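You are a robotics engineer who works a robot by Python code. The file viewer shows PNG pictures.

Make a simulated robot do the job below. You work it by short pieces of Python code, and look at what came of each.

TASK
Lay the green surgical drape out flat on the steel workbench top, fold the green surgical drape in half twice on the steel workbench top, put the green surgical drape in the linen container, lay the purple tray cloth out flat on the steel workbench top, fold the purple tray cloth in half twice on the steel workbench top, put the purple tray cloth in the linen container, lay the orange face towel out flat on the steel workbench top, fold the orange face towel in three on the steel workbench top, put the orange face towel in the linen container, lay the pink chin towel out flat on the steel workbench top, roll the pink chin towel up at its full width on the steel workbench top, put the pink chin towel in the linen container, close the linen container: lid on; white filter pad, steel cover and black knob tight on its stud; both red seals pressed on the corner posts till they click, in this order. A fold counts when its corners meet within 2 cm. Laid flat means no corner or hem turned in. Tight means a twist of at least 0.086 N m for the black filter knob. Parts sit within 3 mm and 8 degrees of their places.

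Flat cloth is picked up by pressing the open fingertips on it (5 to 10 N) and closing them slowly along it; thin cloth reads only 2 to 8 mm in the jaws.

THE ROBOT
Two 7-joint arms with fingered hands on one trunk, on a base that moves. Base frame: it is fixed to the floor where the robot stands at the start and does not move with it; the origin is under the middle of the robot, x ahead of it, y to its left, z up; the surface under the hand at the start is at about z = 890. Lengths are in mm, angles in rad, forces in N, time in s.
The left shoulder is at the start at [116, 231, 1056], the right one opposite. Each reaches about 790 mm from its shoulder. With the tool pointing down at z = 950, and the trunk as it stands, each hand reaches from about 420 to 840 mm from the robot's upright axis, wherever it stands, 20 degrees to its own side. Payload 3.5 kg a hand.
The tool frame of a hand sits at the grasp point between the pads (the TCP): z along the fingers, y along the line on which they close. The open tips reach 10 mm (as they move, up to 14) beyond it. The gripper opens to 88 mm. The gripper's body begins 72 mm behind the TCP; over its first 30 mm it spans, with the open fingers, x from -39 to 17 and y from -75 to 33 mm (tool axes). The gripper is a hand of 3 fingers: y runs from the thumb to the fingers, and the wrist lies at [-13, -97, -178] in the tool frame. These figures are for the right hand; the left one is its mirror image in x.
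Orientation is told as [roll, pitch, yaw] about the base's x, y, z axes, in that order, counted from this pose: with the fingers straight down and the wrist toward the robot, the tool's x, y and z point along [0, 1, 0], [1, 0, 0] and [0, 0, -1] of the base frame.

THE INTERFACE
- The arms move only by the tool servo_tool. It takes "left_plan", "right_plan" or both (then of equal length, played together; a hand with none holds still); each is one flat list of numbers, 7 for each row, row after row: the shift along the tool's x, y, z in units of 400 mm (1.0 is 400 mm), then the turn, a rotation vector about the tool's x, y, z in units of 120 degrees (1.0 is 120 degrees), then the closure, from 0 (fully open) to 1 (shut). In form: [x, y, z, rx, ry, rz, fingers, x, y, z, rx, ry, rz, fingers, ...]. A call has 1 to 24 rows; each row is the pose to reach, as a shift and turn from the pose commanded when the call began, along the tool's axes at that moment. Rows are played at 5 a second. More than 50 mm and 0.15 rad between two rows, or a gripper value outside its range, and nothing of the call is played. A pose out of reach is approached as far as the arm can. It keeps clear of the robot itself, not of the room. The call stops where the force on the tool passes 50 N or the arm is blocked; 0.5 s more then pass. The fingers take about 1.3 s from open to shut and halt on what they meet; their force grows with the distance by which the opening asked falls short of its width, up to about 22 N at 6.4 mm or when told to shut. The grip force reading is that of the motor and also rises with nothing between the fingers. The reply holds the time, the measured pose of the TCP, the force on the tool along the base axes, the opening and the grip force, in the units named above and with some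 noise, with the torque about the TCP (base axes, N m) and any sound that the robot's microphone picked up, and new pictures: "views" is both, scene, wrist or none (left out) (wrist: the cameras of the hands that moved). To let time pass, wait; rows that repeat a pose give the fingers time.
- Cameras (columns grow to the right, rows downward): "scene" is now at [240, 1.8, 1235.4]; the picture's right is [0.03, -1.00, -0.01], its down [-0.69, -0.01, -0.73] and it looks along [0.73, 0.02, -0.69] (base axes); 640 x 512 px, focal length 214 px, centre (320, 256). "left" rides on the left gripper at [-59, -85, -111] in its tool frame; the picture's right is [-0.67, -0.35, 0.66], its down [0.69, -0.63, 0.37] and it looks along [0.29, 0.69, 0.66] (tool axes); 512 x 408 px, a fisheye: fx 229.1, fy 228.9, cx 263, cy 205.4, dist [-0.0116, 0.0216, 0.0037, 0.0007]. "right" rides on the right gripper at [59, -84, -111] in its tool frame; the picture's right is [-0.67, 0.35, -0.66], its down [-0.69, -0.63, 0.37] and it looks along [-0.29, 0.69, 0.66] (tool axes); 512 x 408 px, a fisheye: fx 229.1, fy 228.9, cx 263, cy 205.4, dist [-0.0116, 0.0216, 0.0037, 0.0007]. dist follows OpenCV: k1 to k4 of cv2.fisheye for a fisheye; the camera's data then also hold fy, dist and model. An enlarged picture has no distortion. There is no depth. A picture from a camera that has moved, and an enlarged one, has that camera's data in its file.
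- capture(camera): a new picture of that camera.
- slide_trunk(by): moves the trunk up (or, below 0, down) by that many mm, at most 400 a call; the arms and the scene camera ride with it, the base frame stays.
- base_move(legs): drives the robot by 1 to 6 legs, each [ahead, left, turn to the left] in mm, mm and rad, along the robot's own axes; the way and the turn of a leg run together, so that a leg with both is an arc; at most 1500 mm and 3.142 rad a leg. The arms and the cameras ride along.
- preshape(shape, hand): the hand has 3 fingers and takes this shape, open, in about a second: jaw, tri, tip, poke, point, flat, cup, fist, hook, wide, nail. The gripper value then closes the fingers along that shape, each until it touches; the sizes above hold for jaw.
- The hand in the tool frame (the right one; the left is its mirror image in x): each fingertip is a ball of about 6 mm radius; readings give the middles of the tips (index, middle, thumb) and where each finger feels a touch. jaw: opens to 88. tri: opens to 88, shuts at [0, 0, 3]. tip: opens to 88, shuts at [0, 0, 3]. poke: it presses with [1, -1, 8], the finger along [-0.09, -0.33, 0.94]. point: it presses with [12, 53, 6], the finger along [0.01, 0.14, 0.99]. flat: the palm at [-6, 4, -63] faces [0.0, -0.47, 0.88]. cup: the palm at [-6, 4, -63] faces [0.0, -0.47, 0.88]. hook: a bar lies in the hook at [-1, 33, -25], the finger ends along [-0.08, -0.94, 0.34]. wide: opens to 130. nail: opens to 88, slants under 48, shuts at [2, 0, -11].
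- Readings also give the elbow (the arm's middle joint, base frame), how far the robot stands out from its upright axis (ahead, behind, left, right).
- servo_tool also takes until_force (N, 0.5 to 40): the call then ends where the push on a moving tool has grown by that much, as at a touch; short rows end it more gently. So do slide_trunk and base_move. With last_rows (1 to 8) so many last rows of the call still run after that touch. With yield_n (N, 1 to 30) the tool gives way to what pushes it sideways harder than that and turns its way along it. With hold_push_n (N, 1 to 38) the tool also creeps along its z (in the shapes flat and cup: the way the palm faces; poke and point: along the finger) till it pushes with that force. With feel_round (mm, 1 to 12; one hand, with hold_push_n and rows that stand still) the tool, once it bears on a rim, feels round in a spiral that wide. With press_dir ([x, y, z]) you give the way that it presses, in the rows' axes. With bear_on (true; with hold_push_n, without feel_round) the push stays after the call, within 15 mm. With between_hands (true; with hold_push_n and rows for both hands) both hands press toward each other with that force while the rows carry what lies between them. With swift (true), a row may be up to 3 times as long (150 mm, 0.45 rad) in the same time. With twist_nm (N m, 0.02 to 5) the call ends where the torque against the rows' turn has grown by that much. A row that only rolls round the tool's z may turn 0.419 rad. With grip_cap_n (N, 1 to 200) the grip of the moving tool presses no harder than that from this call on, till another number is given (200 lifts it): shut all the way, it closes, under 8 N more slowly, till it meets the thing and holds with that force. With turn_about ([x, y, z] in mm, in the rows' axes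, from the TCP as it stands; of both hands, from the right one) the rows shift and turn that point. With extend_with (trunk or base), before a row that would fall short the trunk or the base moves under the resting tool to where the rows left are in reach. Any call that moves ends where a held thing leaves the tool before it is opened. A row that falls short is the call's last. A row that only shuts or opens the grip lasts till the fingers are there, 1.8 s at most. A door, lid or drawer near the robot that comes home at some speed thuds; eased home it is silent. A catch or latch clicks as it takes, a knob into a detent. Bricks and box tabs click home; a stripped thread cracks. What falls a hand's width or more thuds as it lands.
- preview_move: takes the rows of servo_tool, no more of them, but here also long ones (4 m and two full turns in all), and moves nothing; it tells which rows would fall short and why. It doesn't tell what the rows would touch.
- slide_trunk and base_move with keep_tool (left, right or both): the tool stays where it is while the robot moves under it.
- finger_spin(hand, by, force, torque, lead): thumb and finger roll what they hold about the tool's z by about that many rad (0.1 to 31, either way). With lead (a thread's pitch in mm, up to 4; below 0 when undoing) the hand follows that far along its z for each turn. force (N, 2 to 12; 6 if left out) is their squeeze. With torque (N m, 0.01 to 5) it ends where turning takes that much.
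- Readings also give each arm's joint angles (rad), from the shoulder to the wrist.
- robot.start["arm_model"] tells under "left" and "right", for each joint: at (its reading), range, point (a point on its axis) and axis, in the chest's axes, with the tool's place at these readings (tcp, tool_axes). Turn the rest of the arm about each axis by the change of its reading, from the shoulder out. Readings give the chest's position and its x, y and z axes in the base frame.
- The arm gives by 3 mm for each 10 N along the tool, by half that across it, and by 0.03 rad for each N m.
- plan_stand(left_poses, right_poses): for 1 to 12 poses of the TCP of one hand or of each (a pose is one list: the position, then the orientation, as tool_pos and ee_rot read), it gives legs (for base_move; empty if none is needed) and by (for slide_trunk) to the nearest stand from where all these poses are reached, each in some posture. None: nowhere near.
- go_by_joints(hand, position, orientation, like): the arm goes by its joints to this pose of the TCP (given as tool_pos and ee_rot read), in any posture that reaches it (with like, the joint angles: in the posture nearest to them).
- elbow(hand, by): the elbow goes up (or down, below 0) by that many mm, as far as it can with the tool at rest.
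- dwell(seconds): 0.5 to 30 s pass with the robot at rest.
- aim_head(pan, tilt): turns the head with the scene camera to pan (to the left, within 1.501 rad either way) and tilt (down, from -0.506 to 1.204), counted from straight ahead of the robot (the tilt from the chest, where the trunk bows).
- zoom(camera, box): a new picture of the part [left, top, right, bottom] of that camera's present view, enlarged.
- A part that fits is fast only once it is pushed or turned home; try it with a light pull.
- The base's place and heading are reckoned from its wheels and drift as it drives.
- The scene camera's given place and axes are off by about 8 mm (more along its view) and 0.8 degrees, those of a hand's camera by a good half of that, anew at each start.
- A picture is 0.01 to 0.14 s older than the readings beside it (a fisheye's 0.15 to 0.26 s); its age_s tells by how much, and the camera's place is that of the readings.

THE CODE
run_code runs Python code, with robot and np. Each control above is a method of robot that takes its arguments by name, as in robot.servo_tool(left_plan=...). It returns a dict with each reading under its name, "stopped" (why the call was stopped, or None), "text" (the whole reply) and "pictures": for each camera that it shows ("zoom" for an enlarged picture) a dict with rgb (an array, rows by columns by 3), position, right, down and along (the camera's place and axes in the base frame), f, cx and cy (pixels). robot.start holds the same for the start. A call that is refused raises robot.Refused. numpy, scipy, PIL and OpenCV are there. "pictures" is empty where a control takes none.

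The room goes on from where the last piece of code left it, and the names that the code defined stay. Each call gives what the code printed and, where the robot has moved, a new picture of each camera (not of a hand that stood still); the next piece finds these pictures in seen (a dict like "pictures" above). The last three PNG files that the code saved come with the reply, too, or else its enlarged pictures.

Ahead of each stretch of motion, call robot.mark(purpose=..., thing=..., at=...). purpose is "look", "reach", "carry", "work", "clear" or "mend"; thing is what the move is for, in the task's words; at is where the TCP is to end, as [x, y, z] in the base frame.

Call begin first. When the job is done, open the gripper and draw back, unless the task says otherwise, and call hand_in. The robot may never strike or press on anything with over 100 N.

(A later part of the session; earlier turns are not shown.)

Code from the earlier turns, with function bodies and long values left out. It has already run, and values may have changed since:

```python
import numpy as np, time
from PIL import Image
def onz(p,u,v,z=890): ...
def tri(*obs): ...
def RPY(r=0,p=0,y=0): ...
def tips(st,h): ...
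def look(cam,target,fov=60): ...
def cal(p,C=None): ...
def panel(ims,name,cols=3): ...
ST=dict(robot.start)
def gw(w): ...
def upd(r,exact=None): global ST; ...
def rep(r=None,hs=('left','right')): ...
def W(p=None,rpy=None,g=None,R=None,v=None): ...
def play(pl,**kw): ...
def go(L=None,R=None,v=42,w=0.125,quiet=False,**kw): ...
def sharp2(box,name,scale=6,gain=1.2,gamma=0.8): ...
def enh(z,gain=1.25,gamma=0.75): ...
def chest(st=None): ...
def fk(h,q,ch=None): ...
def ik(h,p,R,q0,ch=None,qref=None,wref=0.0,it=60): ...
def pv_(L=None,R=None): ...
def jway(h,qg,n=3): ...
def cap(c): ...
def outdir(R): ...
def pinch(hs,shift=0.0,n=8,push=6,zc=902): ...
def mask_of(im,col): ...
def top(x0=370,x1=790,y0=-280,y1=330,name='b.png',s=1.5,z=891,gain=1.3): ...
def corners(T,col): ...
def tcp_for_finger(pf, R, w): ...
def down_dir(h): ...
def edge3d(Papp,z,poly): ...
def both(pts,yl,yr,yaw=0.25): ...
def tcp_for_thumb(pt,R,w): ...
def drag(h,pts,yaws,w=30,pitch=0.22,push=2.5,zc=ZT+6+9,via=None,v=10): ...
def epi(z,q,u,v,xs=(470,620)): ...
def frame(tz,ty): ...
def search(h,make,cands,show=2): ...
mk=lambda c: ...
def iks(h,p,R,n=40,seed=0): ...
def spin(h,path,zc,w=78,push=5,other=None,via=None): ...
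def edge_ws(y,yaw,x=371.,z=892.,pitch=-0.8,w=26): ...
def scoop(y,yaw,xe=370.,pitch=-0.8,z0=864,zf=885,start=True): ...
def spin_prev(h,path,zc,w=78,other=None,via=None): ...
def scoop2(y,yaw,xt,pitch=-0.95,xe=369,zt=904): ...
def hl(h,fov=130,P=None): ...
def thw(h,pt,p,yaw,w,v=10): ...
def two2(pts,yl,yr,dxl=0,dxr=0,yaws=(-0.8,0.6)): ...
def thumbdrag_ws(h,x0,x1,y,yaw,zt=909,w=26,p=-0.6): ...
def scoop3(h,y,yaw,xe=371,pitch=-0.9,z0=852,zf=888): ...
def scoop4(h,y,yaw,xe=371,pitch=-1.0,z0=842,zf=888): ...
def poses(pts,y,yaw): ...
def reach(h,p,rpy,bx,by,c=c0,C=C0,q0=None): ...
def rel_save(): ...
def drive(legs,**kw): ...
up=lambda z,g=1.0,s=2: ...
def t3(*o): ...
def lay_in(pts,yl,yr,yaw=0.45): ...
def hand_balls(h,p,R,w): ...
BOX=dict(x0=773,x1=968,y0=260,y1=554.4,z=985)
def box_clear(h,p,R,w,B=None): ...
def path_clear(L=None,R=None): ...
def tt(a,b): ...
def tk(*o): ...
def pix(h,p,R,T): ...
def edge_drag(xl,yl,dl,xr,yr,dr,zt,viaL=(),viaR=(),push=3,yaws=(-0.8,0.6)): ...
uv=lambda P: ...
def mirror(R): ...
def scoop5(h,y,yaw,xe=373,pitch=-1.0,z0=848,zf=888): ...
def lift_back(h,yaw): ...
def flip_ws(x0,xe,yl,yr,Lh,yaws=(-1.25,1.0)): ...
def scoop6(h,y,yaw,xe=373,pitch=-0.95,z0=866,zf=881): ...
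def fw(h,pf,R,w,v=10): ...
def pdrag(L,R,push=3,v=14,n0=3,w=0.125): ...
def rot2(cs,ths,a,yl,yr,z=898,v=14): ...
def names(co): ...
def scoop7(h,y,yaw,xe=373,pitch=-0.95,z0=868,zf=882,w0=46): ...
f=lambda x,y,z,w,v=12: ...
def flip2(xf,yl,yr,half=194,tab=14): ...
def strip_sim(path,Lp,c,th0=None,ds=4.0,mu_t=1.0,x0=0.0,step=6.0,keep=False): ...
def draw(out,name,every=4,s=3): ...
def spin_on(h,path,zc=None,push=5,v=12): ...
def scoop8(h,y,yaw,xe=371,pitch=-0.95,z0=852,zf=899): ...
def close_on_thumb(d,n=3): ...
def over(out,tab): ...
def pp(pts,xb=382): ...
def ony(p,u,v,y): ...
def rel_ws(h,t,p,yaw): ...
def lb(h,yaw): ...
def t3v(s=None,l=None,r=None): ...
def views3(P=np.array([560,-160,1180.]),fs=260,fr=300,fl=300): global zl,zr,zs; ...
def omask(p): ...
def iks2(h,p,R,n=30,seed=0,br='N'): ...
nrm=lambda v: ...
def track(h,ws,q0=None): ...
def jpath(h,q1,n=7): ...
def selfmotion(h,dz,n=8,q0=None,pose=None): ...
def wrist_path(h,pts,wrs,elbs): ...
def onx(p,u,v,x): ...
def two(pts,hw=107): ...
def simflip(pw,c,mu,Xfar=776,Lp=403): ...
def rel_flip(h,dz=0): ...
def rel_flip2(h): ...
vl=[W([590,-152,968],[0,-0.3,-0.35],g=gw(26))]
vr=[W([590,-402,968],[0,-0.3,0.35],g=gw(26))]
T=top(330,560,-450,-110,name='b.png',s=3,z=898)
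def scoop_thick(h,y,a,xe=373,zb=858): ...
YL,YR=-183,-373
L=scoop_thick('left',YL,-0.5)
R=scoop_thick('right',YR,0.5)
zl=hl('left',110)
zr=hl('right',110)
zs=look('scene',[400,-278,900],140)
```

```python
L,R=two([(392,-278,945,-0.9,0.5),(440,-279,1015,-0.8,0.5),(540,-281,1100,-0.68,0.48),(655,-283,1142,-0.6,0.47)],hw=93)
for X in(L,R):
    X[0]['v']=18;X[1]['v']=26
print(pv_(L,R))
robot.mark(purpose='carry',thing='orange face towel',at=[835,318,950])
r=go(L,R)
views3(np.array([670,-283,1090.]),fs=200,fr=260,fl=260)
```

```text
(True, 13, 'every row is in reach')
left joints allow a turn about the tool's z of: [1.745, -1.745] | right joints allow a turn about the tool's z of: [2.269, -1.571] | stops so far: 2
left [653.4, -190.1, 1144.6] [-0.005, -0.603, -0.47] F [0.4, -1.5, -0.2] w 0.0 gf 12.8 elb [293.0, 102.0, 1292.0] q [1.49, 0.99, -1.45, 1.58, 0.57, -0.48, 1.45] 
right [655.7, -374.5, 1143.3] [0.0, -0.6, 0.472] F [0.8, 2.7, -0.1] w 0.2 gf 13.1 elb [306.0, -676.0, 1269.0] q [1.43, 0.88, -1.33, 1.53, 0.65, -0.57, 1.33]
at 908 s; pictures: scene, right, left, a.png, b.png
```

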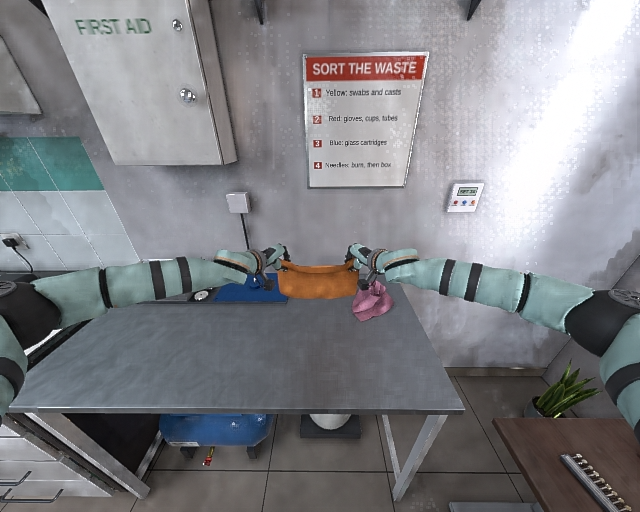

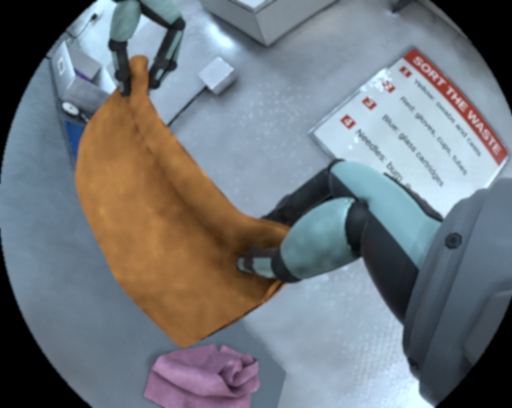

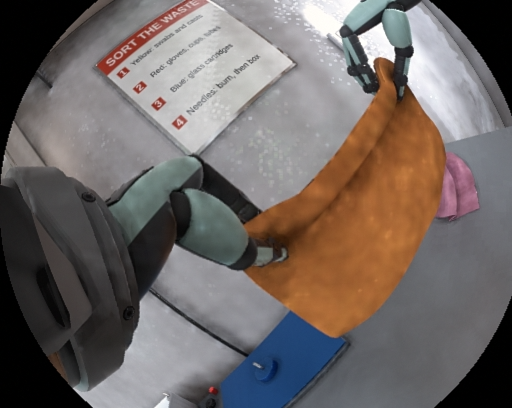

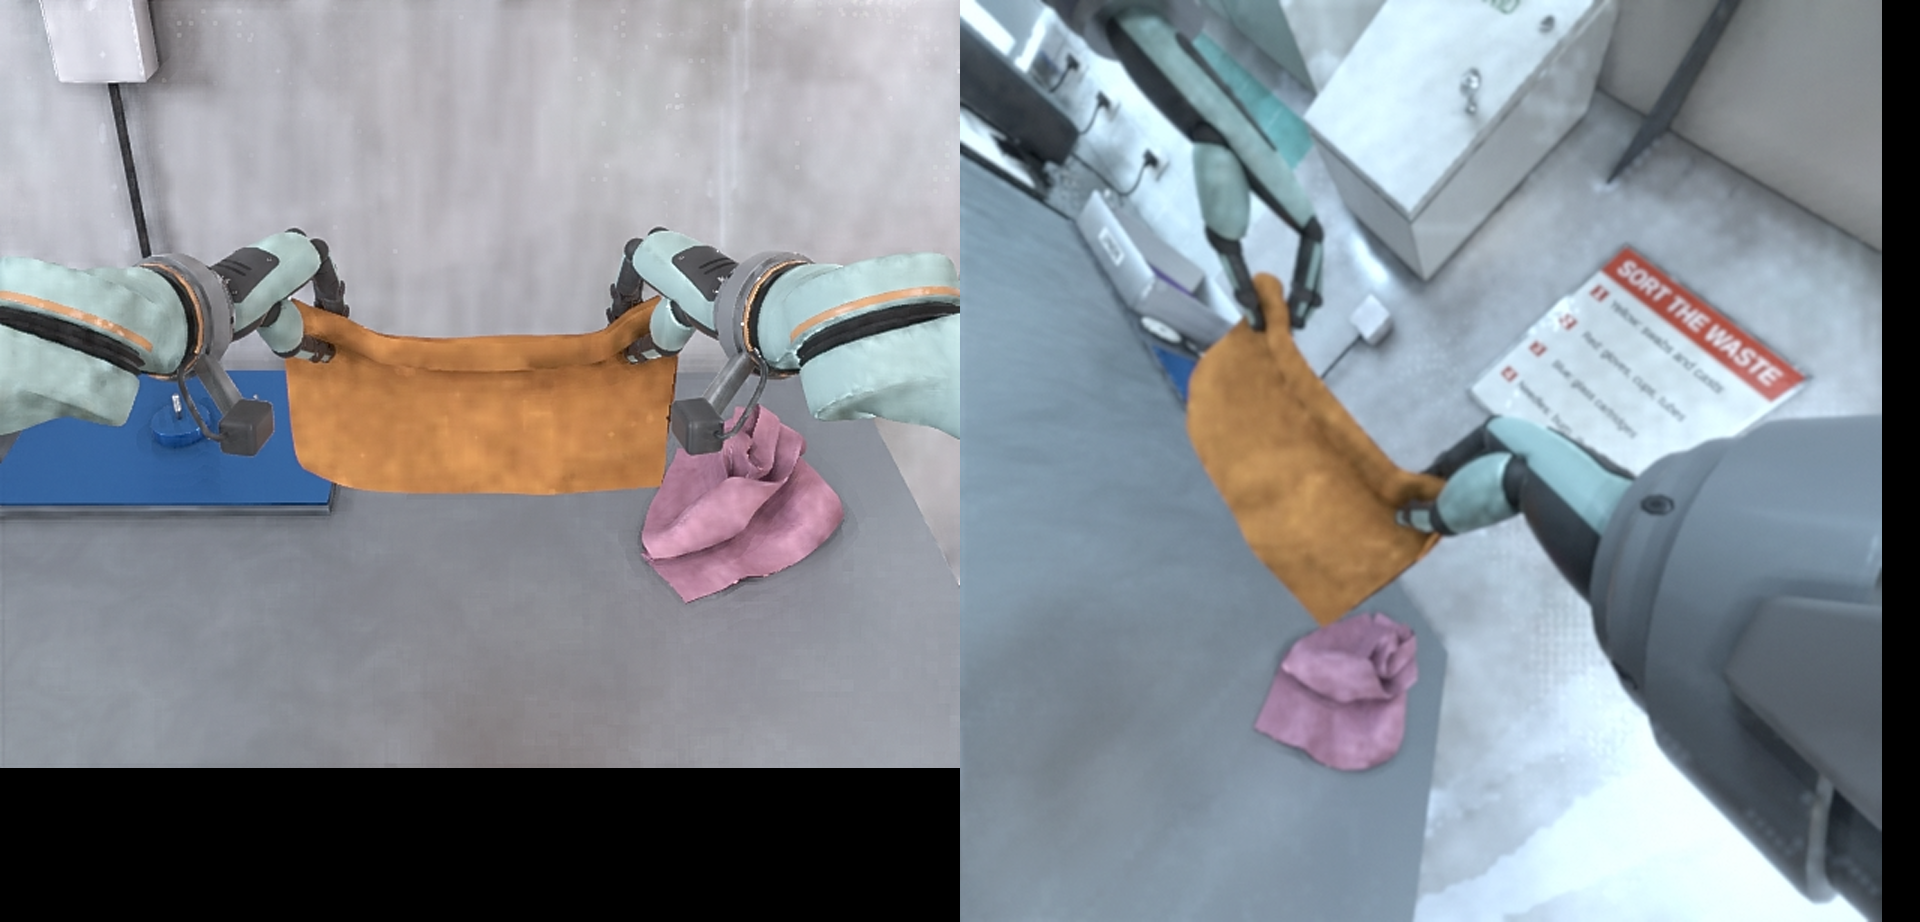

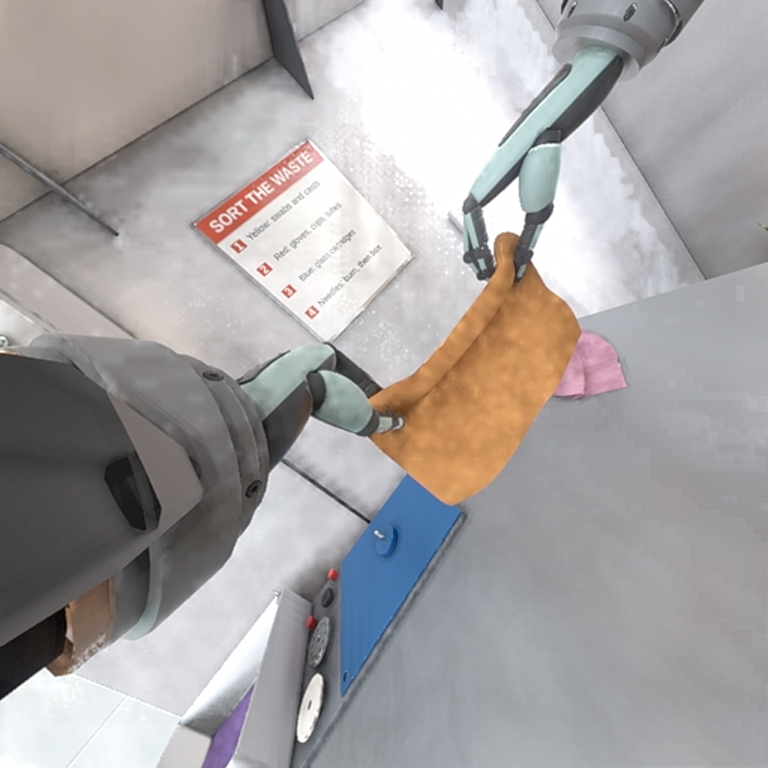

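```python
print(tri((cal(zs),663/1.5,487/1.5),(cal(zr),(1326-960)/1.8,625/1.8)))
print(ST['stands out'],ST['robot x, y, heading'])
bx,by,bh=ST['robot x, y, heading']
d=np.array([105-bx,395-by]);c,s=np.cos(bh),np.sin(bh)
r=drive([[float(c*d[0]+s*d[1]),float(-s*d[0]+c*d[1]),float(-bh)]])
z=look('scene',[870,410,950],200);Image.fromarray(up(z,0.9,2)).save('a.png')
```

```text
(array([ 686.2, -410.8,  991.4]), [2.7, 2.7])
[685.0, 257.0, 475.0, 448.0] [-5.9, -297.5, -0.001]
stops so far: 2
left [774.6, 500.3, 1142.6] [-0.004, -0.601, -0.478] F [0.3, -3.0, -0.7] w 0.0 gf 12.8 elb [418.0, 796.0, 1291.0] q [1.49, 0.99, -1.46, 1.58, 0.57, -0.48, 1.45] 
right [776.0, 314.6, 1141.4] [-0.001, -0.601, 0.466] F [0.1, 3.4, -0.9] w 0.2 gf 13.4 elb [422.0, 12.0, 1267.0] q [1.43, 0.88, -1.33, 1.52, 0.65, -0.57, 1.33] 
base [115.9, 395.8, -0.015]
at 914 s; pictures: scene, right, left, a.png
```

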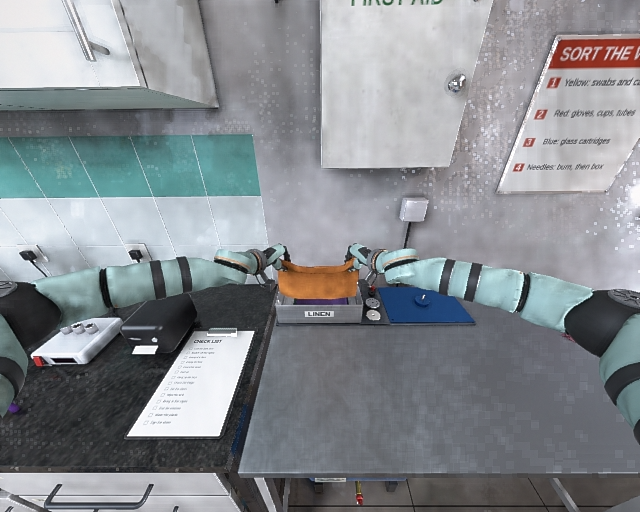

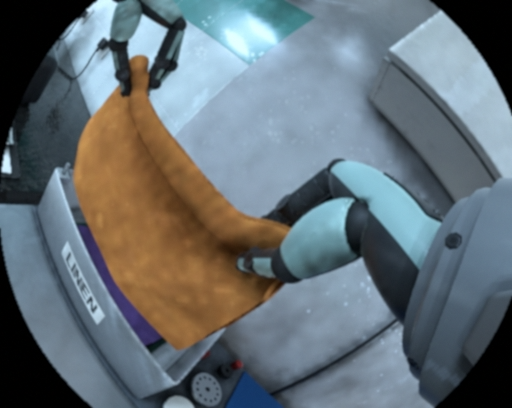

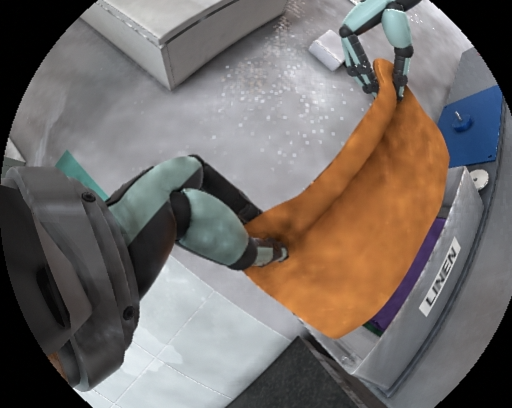

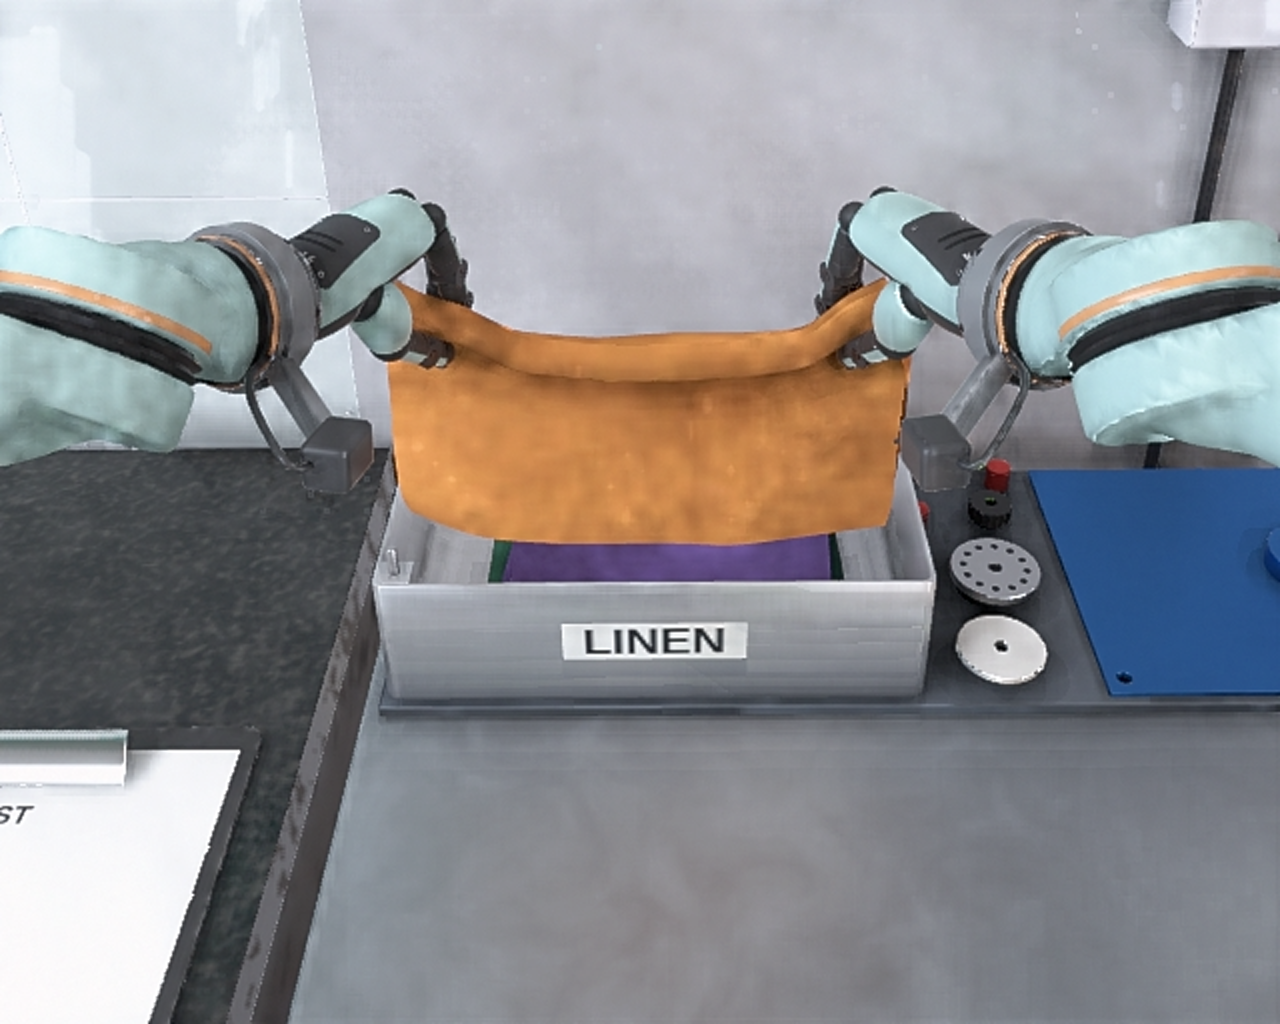

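```python
print(onz(cal(z),376/2,586/2,985),onz(cal(z),934/2,580/2,985),BOX)
r=upd(robot.slide_trunk(by=-200,keep_tool='both'));rep(r)
print(ST['chest position'])
z=look('scene',[870,410,980],220);Image.fromarray(up(z,0.9,2)).save('a.png')
zl=look('left',[830,430,1010],260);zr=look('right',[830,390,1010],260)
panel([up(zl,0.8,1.8),up(zr,0.8,1.8)],'b.png',2)
```

```text
[772.6 551.  985. ] [773.7 256.9 985. ] {'x0': 772.5, 'x1': 967, 'y0': 262.6, 'y1': 558.3, 'z': 985}
stops so far: 2
left [773.3, 498.9, 1144.1] [-0.001, -0.601, -0.479] F [-0.7, -2.3, 0.9] w 0.0 gf 13.1 elb [429.0, 811.0, 1203.0] q [2.29, 1.28, -1.57, 1.74, 1.42, -0.72, 1.08] 
right [775.2, 315.4, 1142.8] [-0.002, -0.604, 0.466] F [0.3, 2.2, -0.5] w 0.2 gf 13.3 elb [450.0, -2.0, 1174.0] q [2.12, 1.16, -1.31, 1.7, 1.38, -0.88, 1.12] 
[172.8, 396.5, 1041.0]
at 920 s; pictures: scene, a.png, b.png
```

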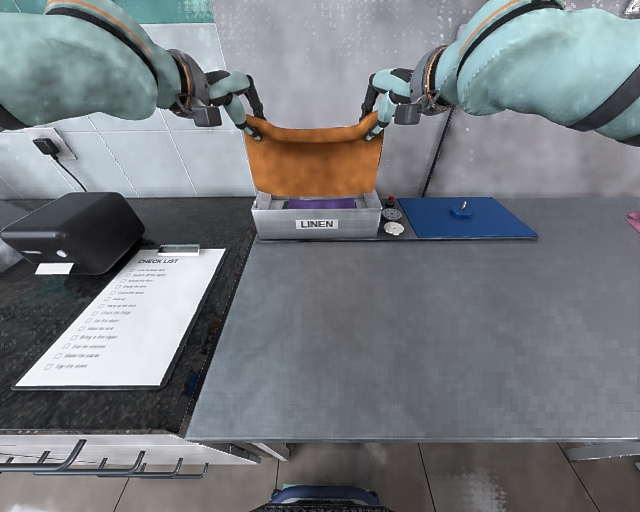

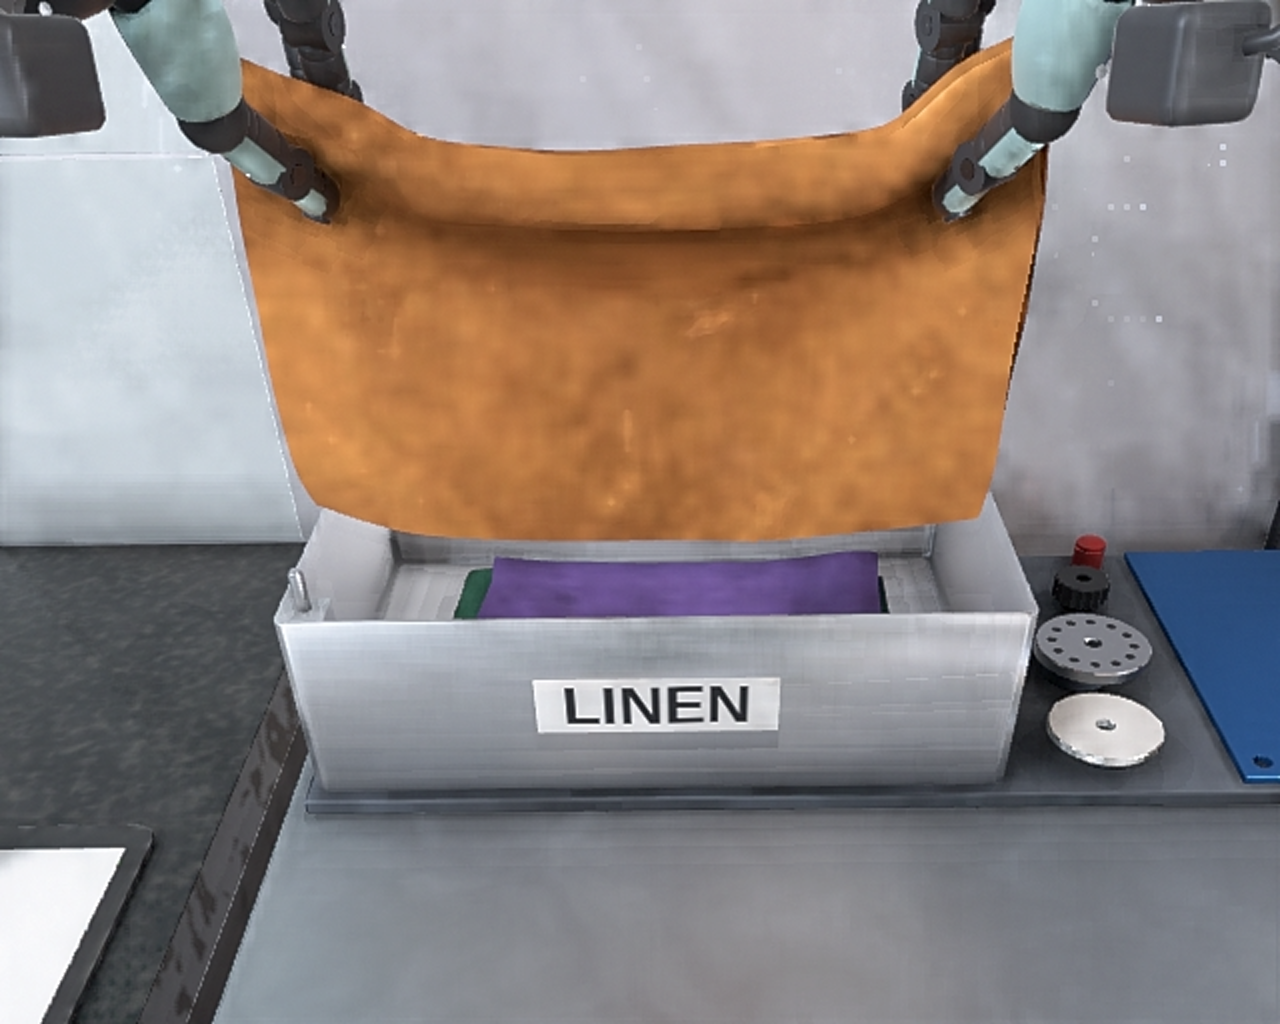

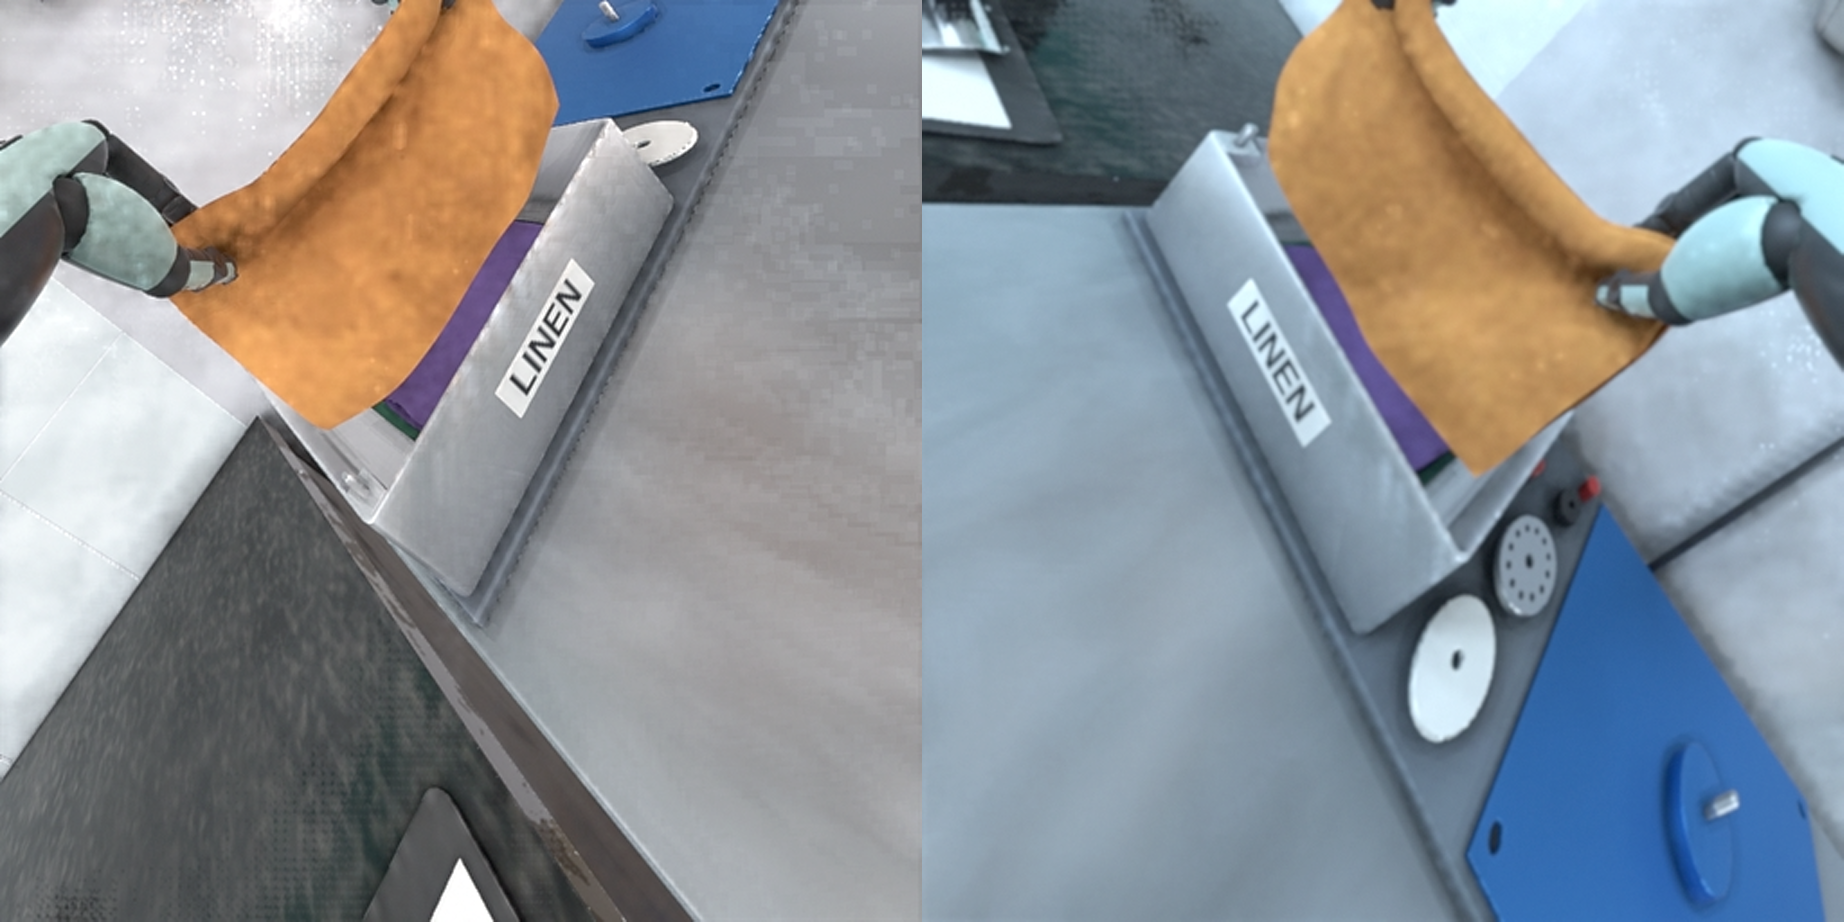

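```python
s_=lambda u,v:(cal(z),u/2,v/2);l_=lambda u,v:(cal(zl),u/1.8,v/1.8);r_=lambda u,v:(cal(zr),(u-922)/1.8,v/1.8)
print('NL',tri(s_(276,622),l_(373,522),r_(1210,133)))
print('NR',tri(s_(1037,612),l_(611,118),r_(1463,560)))
print('towel L',tri(s_(318,503),l_(327,429),r_(1273,95)))
print('towel R',tri(s_(980,516),l_(559,103),r_(1477,475)))
```

```text
NL (array([773.9, 550.9, 984.1]), [0.9, 1.4, 1.0])
NR (array([772.4, 257.6, 985.3]), [0.6, 1.1, 1.4])
towel L (array([ 773.1,  527.4, 1036.7]), [4.0, 1.5, 3.2])
towel R (array([ 768.7,  286.2, 1026.7]), [0.5, 1.1, 1.4])
at 920 s; pictures: none, as the robot has not moved
```

```python
BOX.update(x0=773,x1=967.5,y0=257.3,y1=551)
P=[(860,1140,-.62),(935,1097,-.68),(950,1046,-.7),(935,1017,-.64),(907,991,-.52),(880,969,-.4),(857,953,-.3)]
L,R=two([(x,404,z_,p,0.47) for x,z_,p in P],hw=91.5)
for X in(L,R):
    for a in X[2:]: a['v']=14
print(pv_(L,R),path_clear(L,R))
for h,x in(('left',L),('right',R)):
    t=track(h,x)
    for a in t[::4]+[t[-1]]: print(h,a)
```

```text
(True, 20, 'every row is in reach') {'left': ((np.float64(0.3), 4, 12), [857.0, 496.0, 953.0]), 'right': ((np.float64(20.6), 2, 10), [857.0, 312.0, 953.0])}
left ([2.1, 1.22, -1.33, 1.65, 1.43, -0.81, 0.98], np.float64(0.0), [453.0, 804.0, 1169.0])
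left ([1.81, 0.75, -0.89, 0.9, 1.45, -0.7, 0.29], np.float64(0.0), [527.0, 705.0, 1082.0])
left ([1.68, 0.65, -0.71, 0.85, 1.32, -0.65, 0.17], np.float64(0.0), [531.0, 693.0, 1039.0])
left ([1.57, 0.68, -0.67, 1.04, 1.22, -0.81, 0.35], np.float64(0.0), [525.0, 711.0, 1012.0])
left ([1.51, 0.72, -0.67, 1.21, 1.26, -1.07, 0.53], np.float64(0.0), [518.0, 727.0, 1000.0])
left ([1.5, 0.74, -0.69, 1.28, 1.32, -1.21, 0.63], np.float64(0.0), [516.0, 734.0, 998.0])
right ([2.01, 1.09, -1.18, 1.6, 1.38, -0.92, 1.02], np.float64(0.0), [466.0, 6.0, 1150.0])
right ([1.82, 0.64, -0.83, 0.81, 1.41, -0.71, 0.24], np.float64(0.0), [525.0, 110.0, 1079.0])
right ([1.71, 0.55, -0.67, 0.76, 1.3, -0.65, 0.11], np.float64(0.0), [528.0, 122.0, 1041.0])
right ([1.6, 0.59, -0.65, 0.96, 1.19, -0.81, 0.32], np.float64(0.0), [522.0, 101.0, 1013.0])
right ([1.55, 0.63, -0.66, 1.14, 1.23, -1.07, 0.51], np.float64(0.0), [517.0, 84.0, 1000.0])
right ([1.53, 0.65, -0.68, 1.22, 1.29, -1.22, 0.61], np.float64(0.0), [514.0, 77.0, 998.0])
at 920 s; pictures: scene
```

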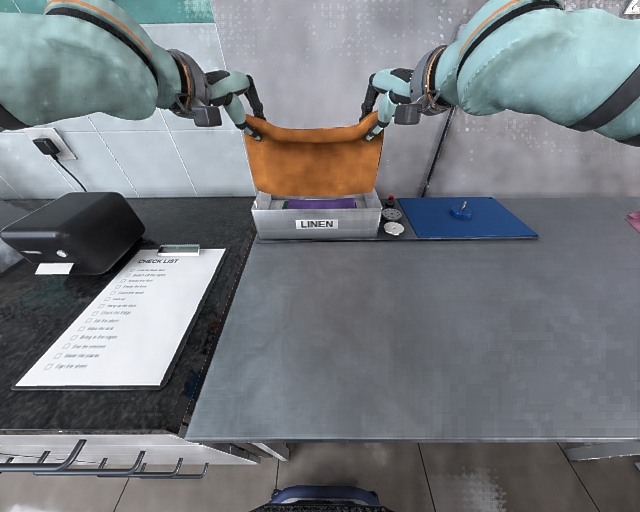

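```python
for p_,a_ in[(-.3,.47),(-.22,.47),(-.3,.35),(-.22,.38),(-.15,.38),(-.22,.3)]:
    print(p_,a_,box_clear('left',np.array([857,495.5,953.]),RPY(0,p_,-a_),0),box_clear('right',np.array([857,312.5,953.]),RPY(0,p_,a_),0))
for x,z_,p_,a_,w in[(853,950,-.2,.36,8),(847,951,-.14,.33,34),(839,955,-.08,.3,60),(836,975,-.06,.3,62),(832,1010,-.1,.3,58),(815,1070,-.2,.35,40)]:
    print(x,z_,box_clear('left',np.array([x,495.5,z_*1.]),RPY(0,p_,-a_),w),box_clear('right',np.array([x,312.5,z_*1.]),RPY(0,p_,a_),w))
```

```text
-0.3 0.47 (np.float64(0.3), 4, 12) (np.float64(20.6), 2, 10)
-0.22 0.47 (np.float64(7.1), 4, 12) (np.float64(24.1), 2, 9)
-0.3 0.35 (np.float64(3.6), 4, 12) (np.float64(21.1), 0, 12)
-0.22 0.38 (np.float64(8.5), 4, 12) (np.float64(27.4), 2, 9)
-0.15 0.38 (np.float64(14.0), 4, 12) (np.float64(29.7), 2, 8)
-0.22 0.3 (np.float64(10.8), 4, 12) (np.float64(26.9), 0, 11)
853 950 (np.float64(6.8), 4, 12) (np.float64(23.8), 0, 11)
847 951 (np.float64(9.1), 4, 11) (np.float64(20.9), 0, 9)
839 955 (np.float64(10.5), 4, 9) (np.float64(13.5), 0, 5)
836 975 (np.float64(13.9), 4, 4) (np.float64(14.9), 0, 2)
832 1010 (np.float64(18.6), 4, 0) (np.float64(22.5), 0, 0)
815 1070 (np.float64(58.4), 4, 0) (np.float64(71.3), 0, 0)
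at 920 s; pictures: none, as the robot has not moved
```

```python
L,R=two([(860,404,1140,-.62,.47),(933,404,1099,-.68,.47),(948,404,1046,-.7,.47)],hw=91.5)
for X in(L,R):
    X[1]['v']=24;X[2]['v']=12
r=go(L,R)
z=look('scene',[900,404,980],170);Image.fromarray(up(z,0.9,1.8)).save('a.png')
zl=look('left',[930,440,950],200);zr=look('right',[930,370,950],200)
panel([up(zl,0.7,1.6),up(zr,0.7,1.6)],'b.png',2)
```

```text
left joints allow a turn about the tool's z of: [0.0, 0.0] | right joints allow a turn about the tool's z of: [0.0, 0.0] | stops so far: 2
left [951.6, 496.1, 1044.8] [0.004, -0.698, -0.472] F [0.6, -1.0, 0.0] w 0.0 gf 13.3 elb [520.0, 712.0, 1107.0] q [1.93, 0.82, -1.45, 0.92, 1.65, -0.31, 0.29] 
right [947.3, 311.1, 1044.4] [0.005, -0.701, 0.472] F [0.4, 0.9, 0.6] w 0.2 gf 13.0 elb [521.0, 92.0, 1084.0] q [1.86, 0.71, -1.23, 0.87, 1.52, -0.41, 0.29]
at 923 s; pictures: scene, right, left, a.png, b.png
```

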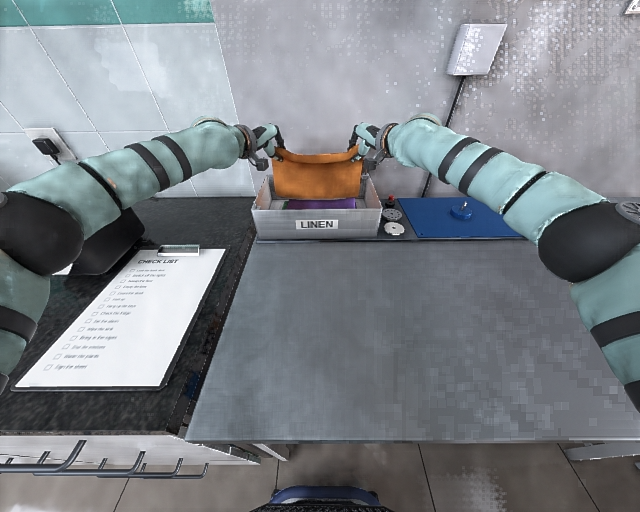

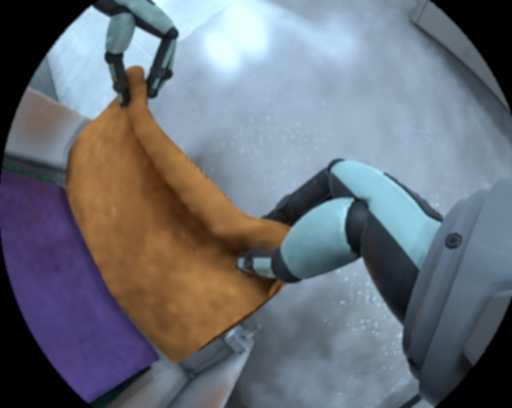

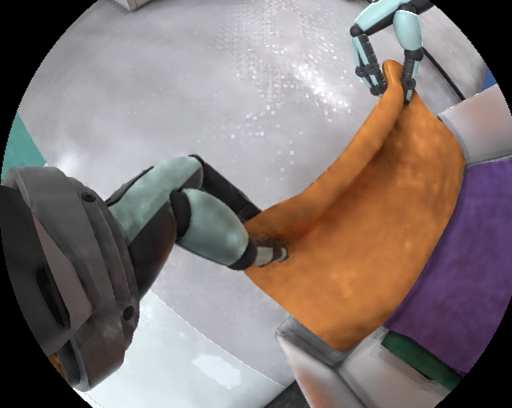

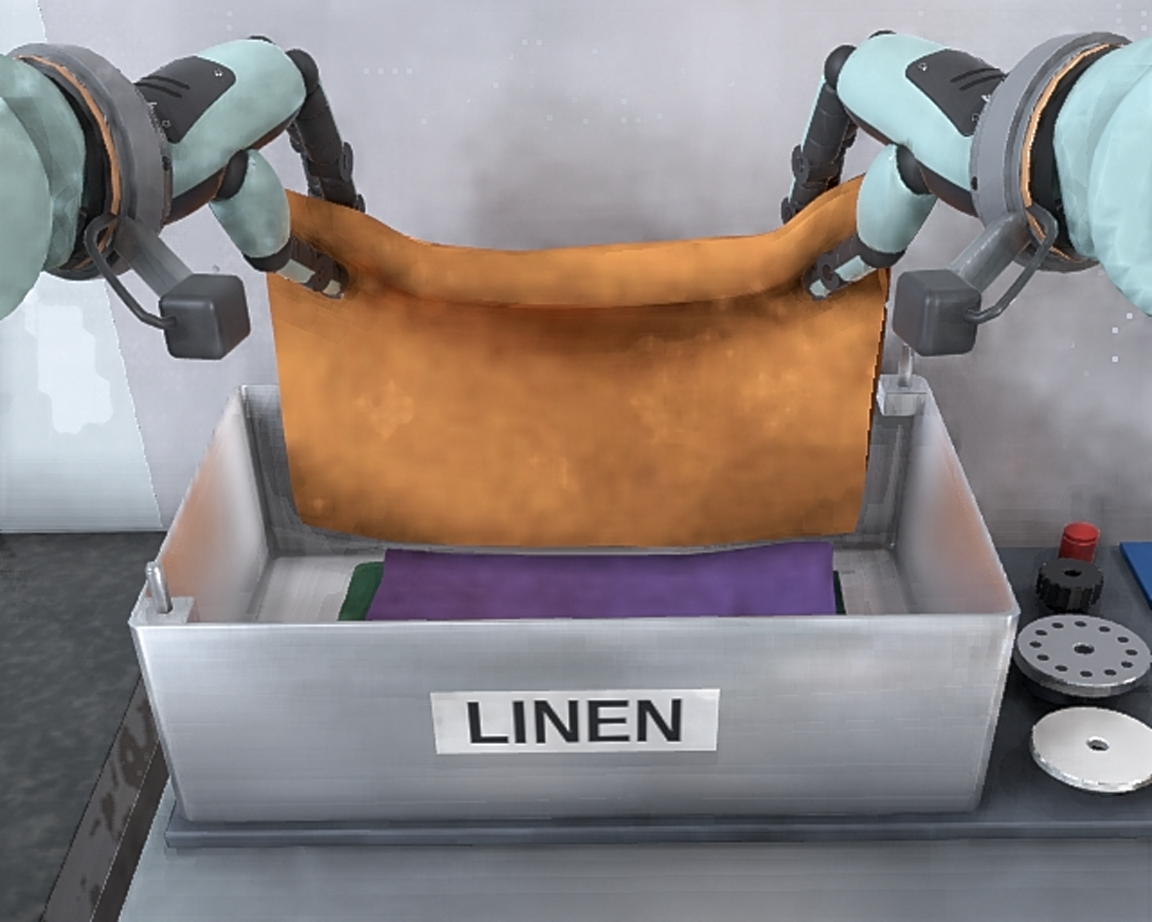

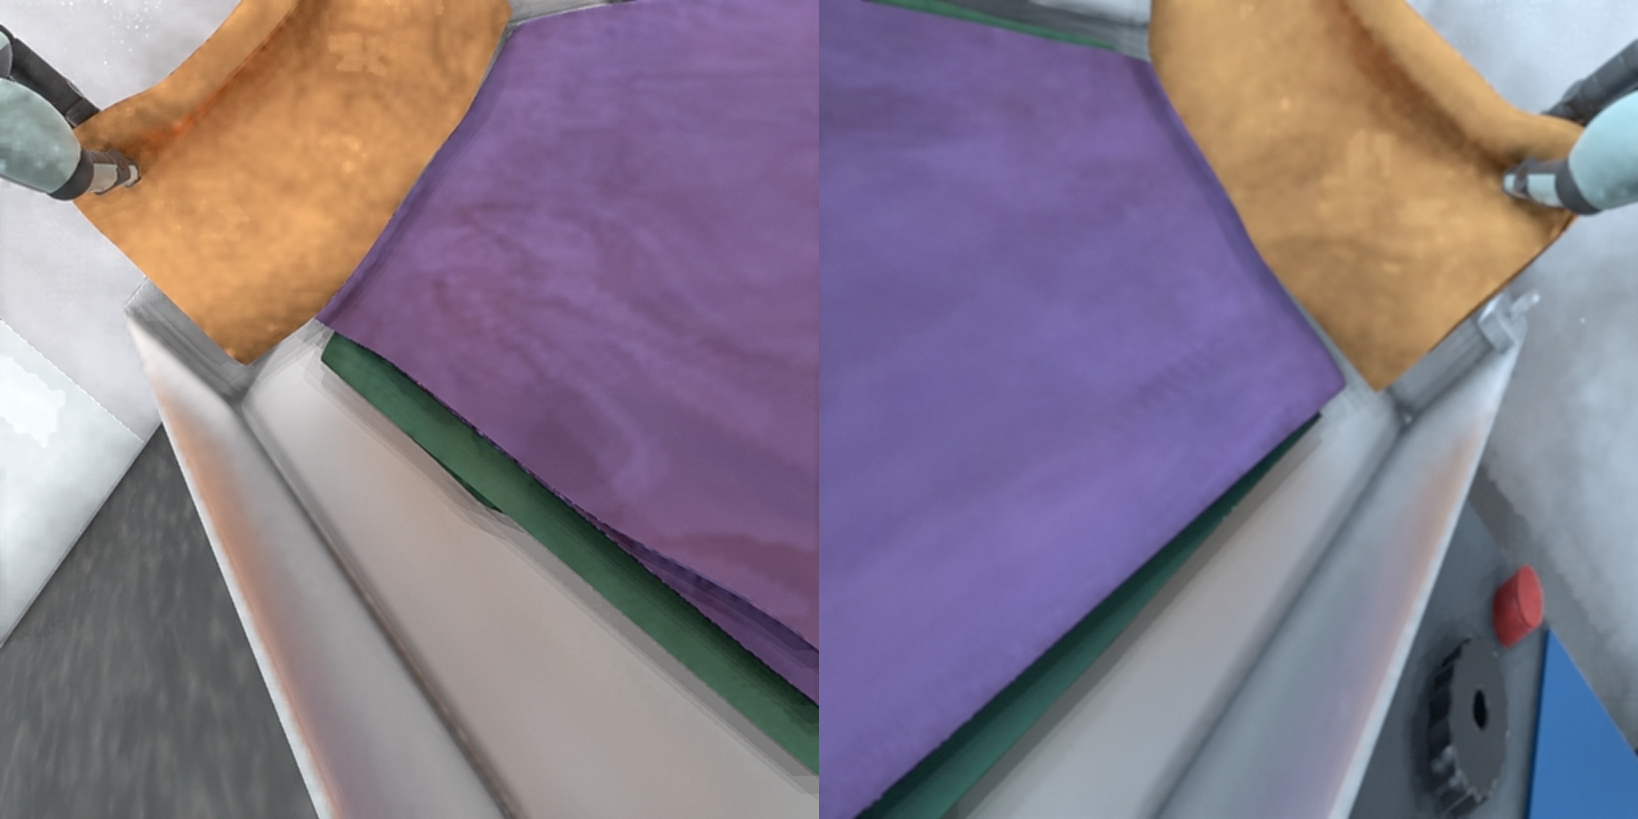

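```python
s_=lambda u,v:(cal(z),u/1.8,v/1.8);l_=lambda u,v:(cal(zl),u/1.6,v/1.6);r_=lambda u,v:(cal(zr),(u-819)/1.6,v/1.6)
print('towel L',tri(s_(301,525),l_(245,364)));print('towel R',tri(s_(857,532),r_(1380,391)))
print('purple L',tri(s_(386,548),l_(315,318)));print('purple R',tri(s_(832,542),r_(1344,378)))
print('FL rim',tri(s_(241,384),l_(127,303)));print('FR post top',tri(s_(907,345),r_(1535,296)))
```

```text
towel L (array([952.1, 528.7, 927.7]), [0.8, 0.8])
towel R (array([951.7, 279.5, 920.2]), [0.4, 0.4])
purple L (array([941.1, 490.2, 921.8]), [0.7, 0.7])
purple R (array([937.4, 294.1, 923.7]), [1.7, 1.7])
FL rim (array([958.1, 545.2, 989.8]), [1.1, 1.1])
FR post top (array([967.4, 263.3, 997.9]), [1.1, 1.1])
at 923 s; pictures: none, as the robot has not moved
```

```python
L,R=two([(936,404,1016,-.63,.47),(908,404,990,-.5,.45),(880,404,968,-.35,.41),(857,404,953,-.22,.38)],hw=91.5)
for X in(L,R):
    for a in X: a['v']=12
print(pv_(L,R),path_clear(L,R))
r=go(L,R)
z=look('scene',[880,404,980],170);Image.fromarray(up(z,0.9,1.8)).save('a.png')
zl=look('left',[880,440,940],240);zr=look('right',[880,370,940],240)
panel([up(zl,0.7,1.6),up(zr,0.7,1.6)],'b.png',2)
```

```text
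(True, 13, 'every row is in reach') {'left': ((np.float64(8.5), 4, 12), [857.0, 496.0, 953.0]), 'right': ((np.float64(25.2), 5, 56), [933.0, 312.0, 1011.0])}
left joints allow a turn about the tool's z of: [1.047, -1.571] | right joints allow a turn about the tool's z of: [1.571, -0.873] | stops so far: 2
left [859.4, 495.1, 952.1] [-0.004, -0.221, -0.38] F [0.0, -3.2, -0.2] w 0.0 gf 13.0 elb [505.0, 729.0, 1142.0] q [2.07, 0.91, -1.72, 1.28, 1.68, -0.74, 0.83] 
right [852.7, 312.9, 951.3] [0.0, -0.221, 0.38] F [-0.1, 2.9, 0.3] w 0.2 gf 13.2 elb [510.0, 64.0, 1107.0] q [1.93, 0.83, -1.44, 1.25, 1.56, -0.91, 0.86]
at 926 s; pictures: scene, right, left, a.png, b.png
```

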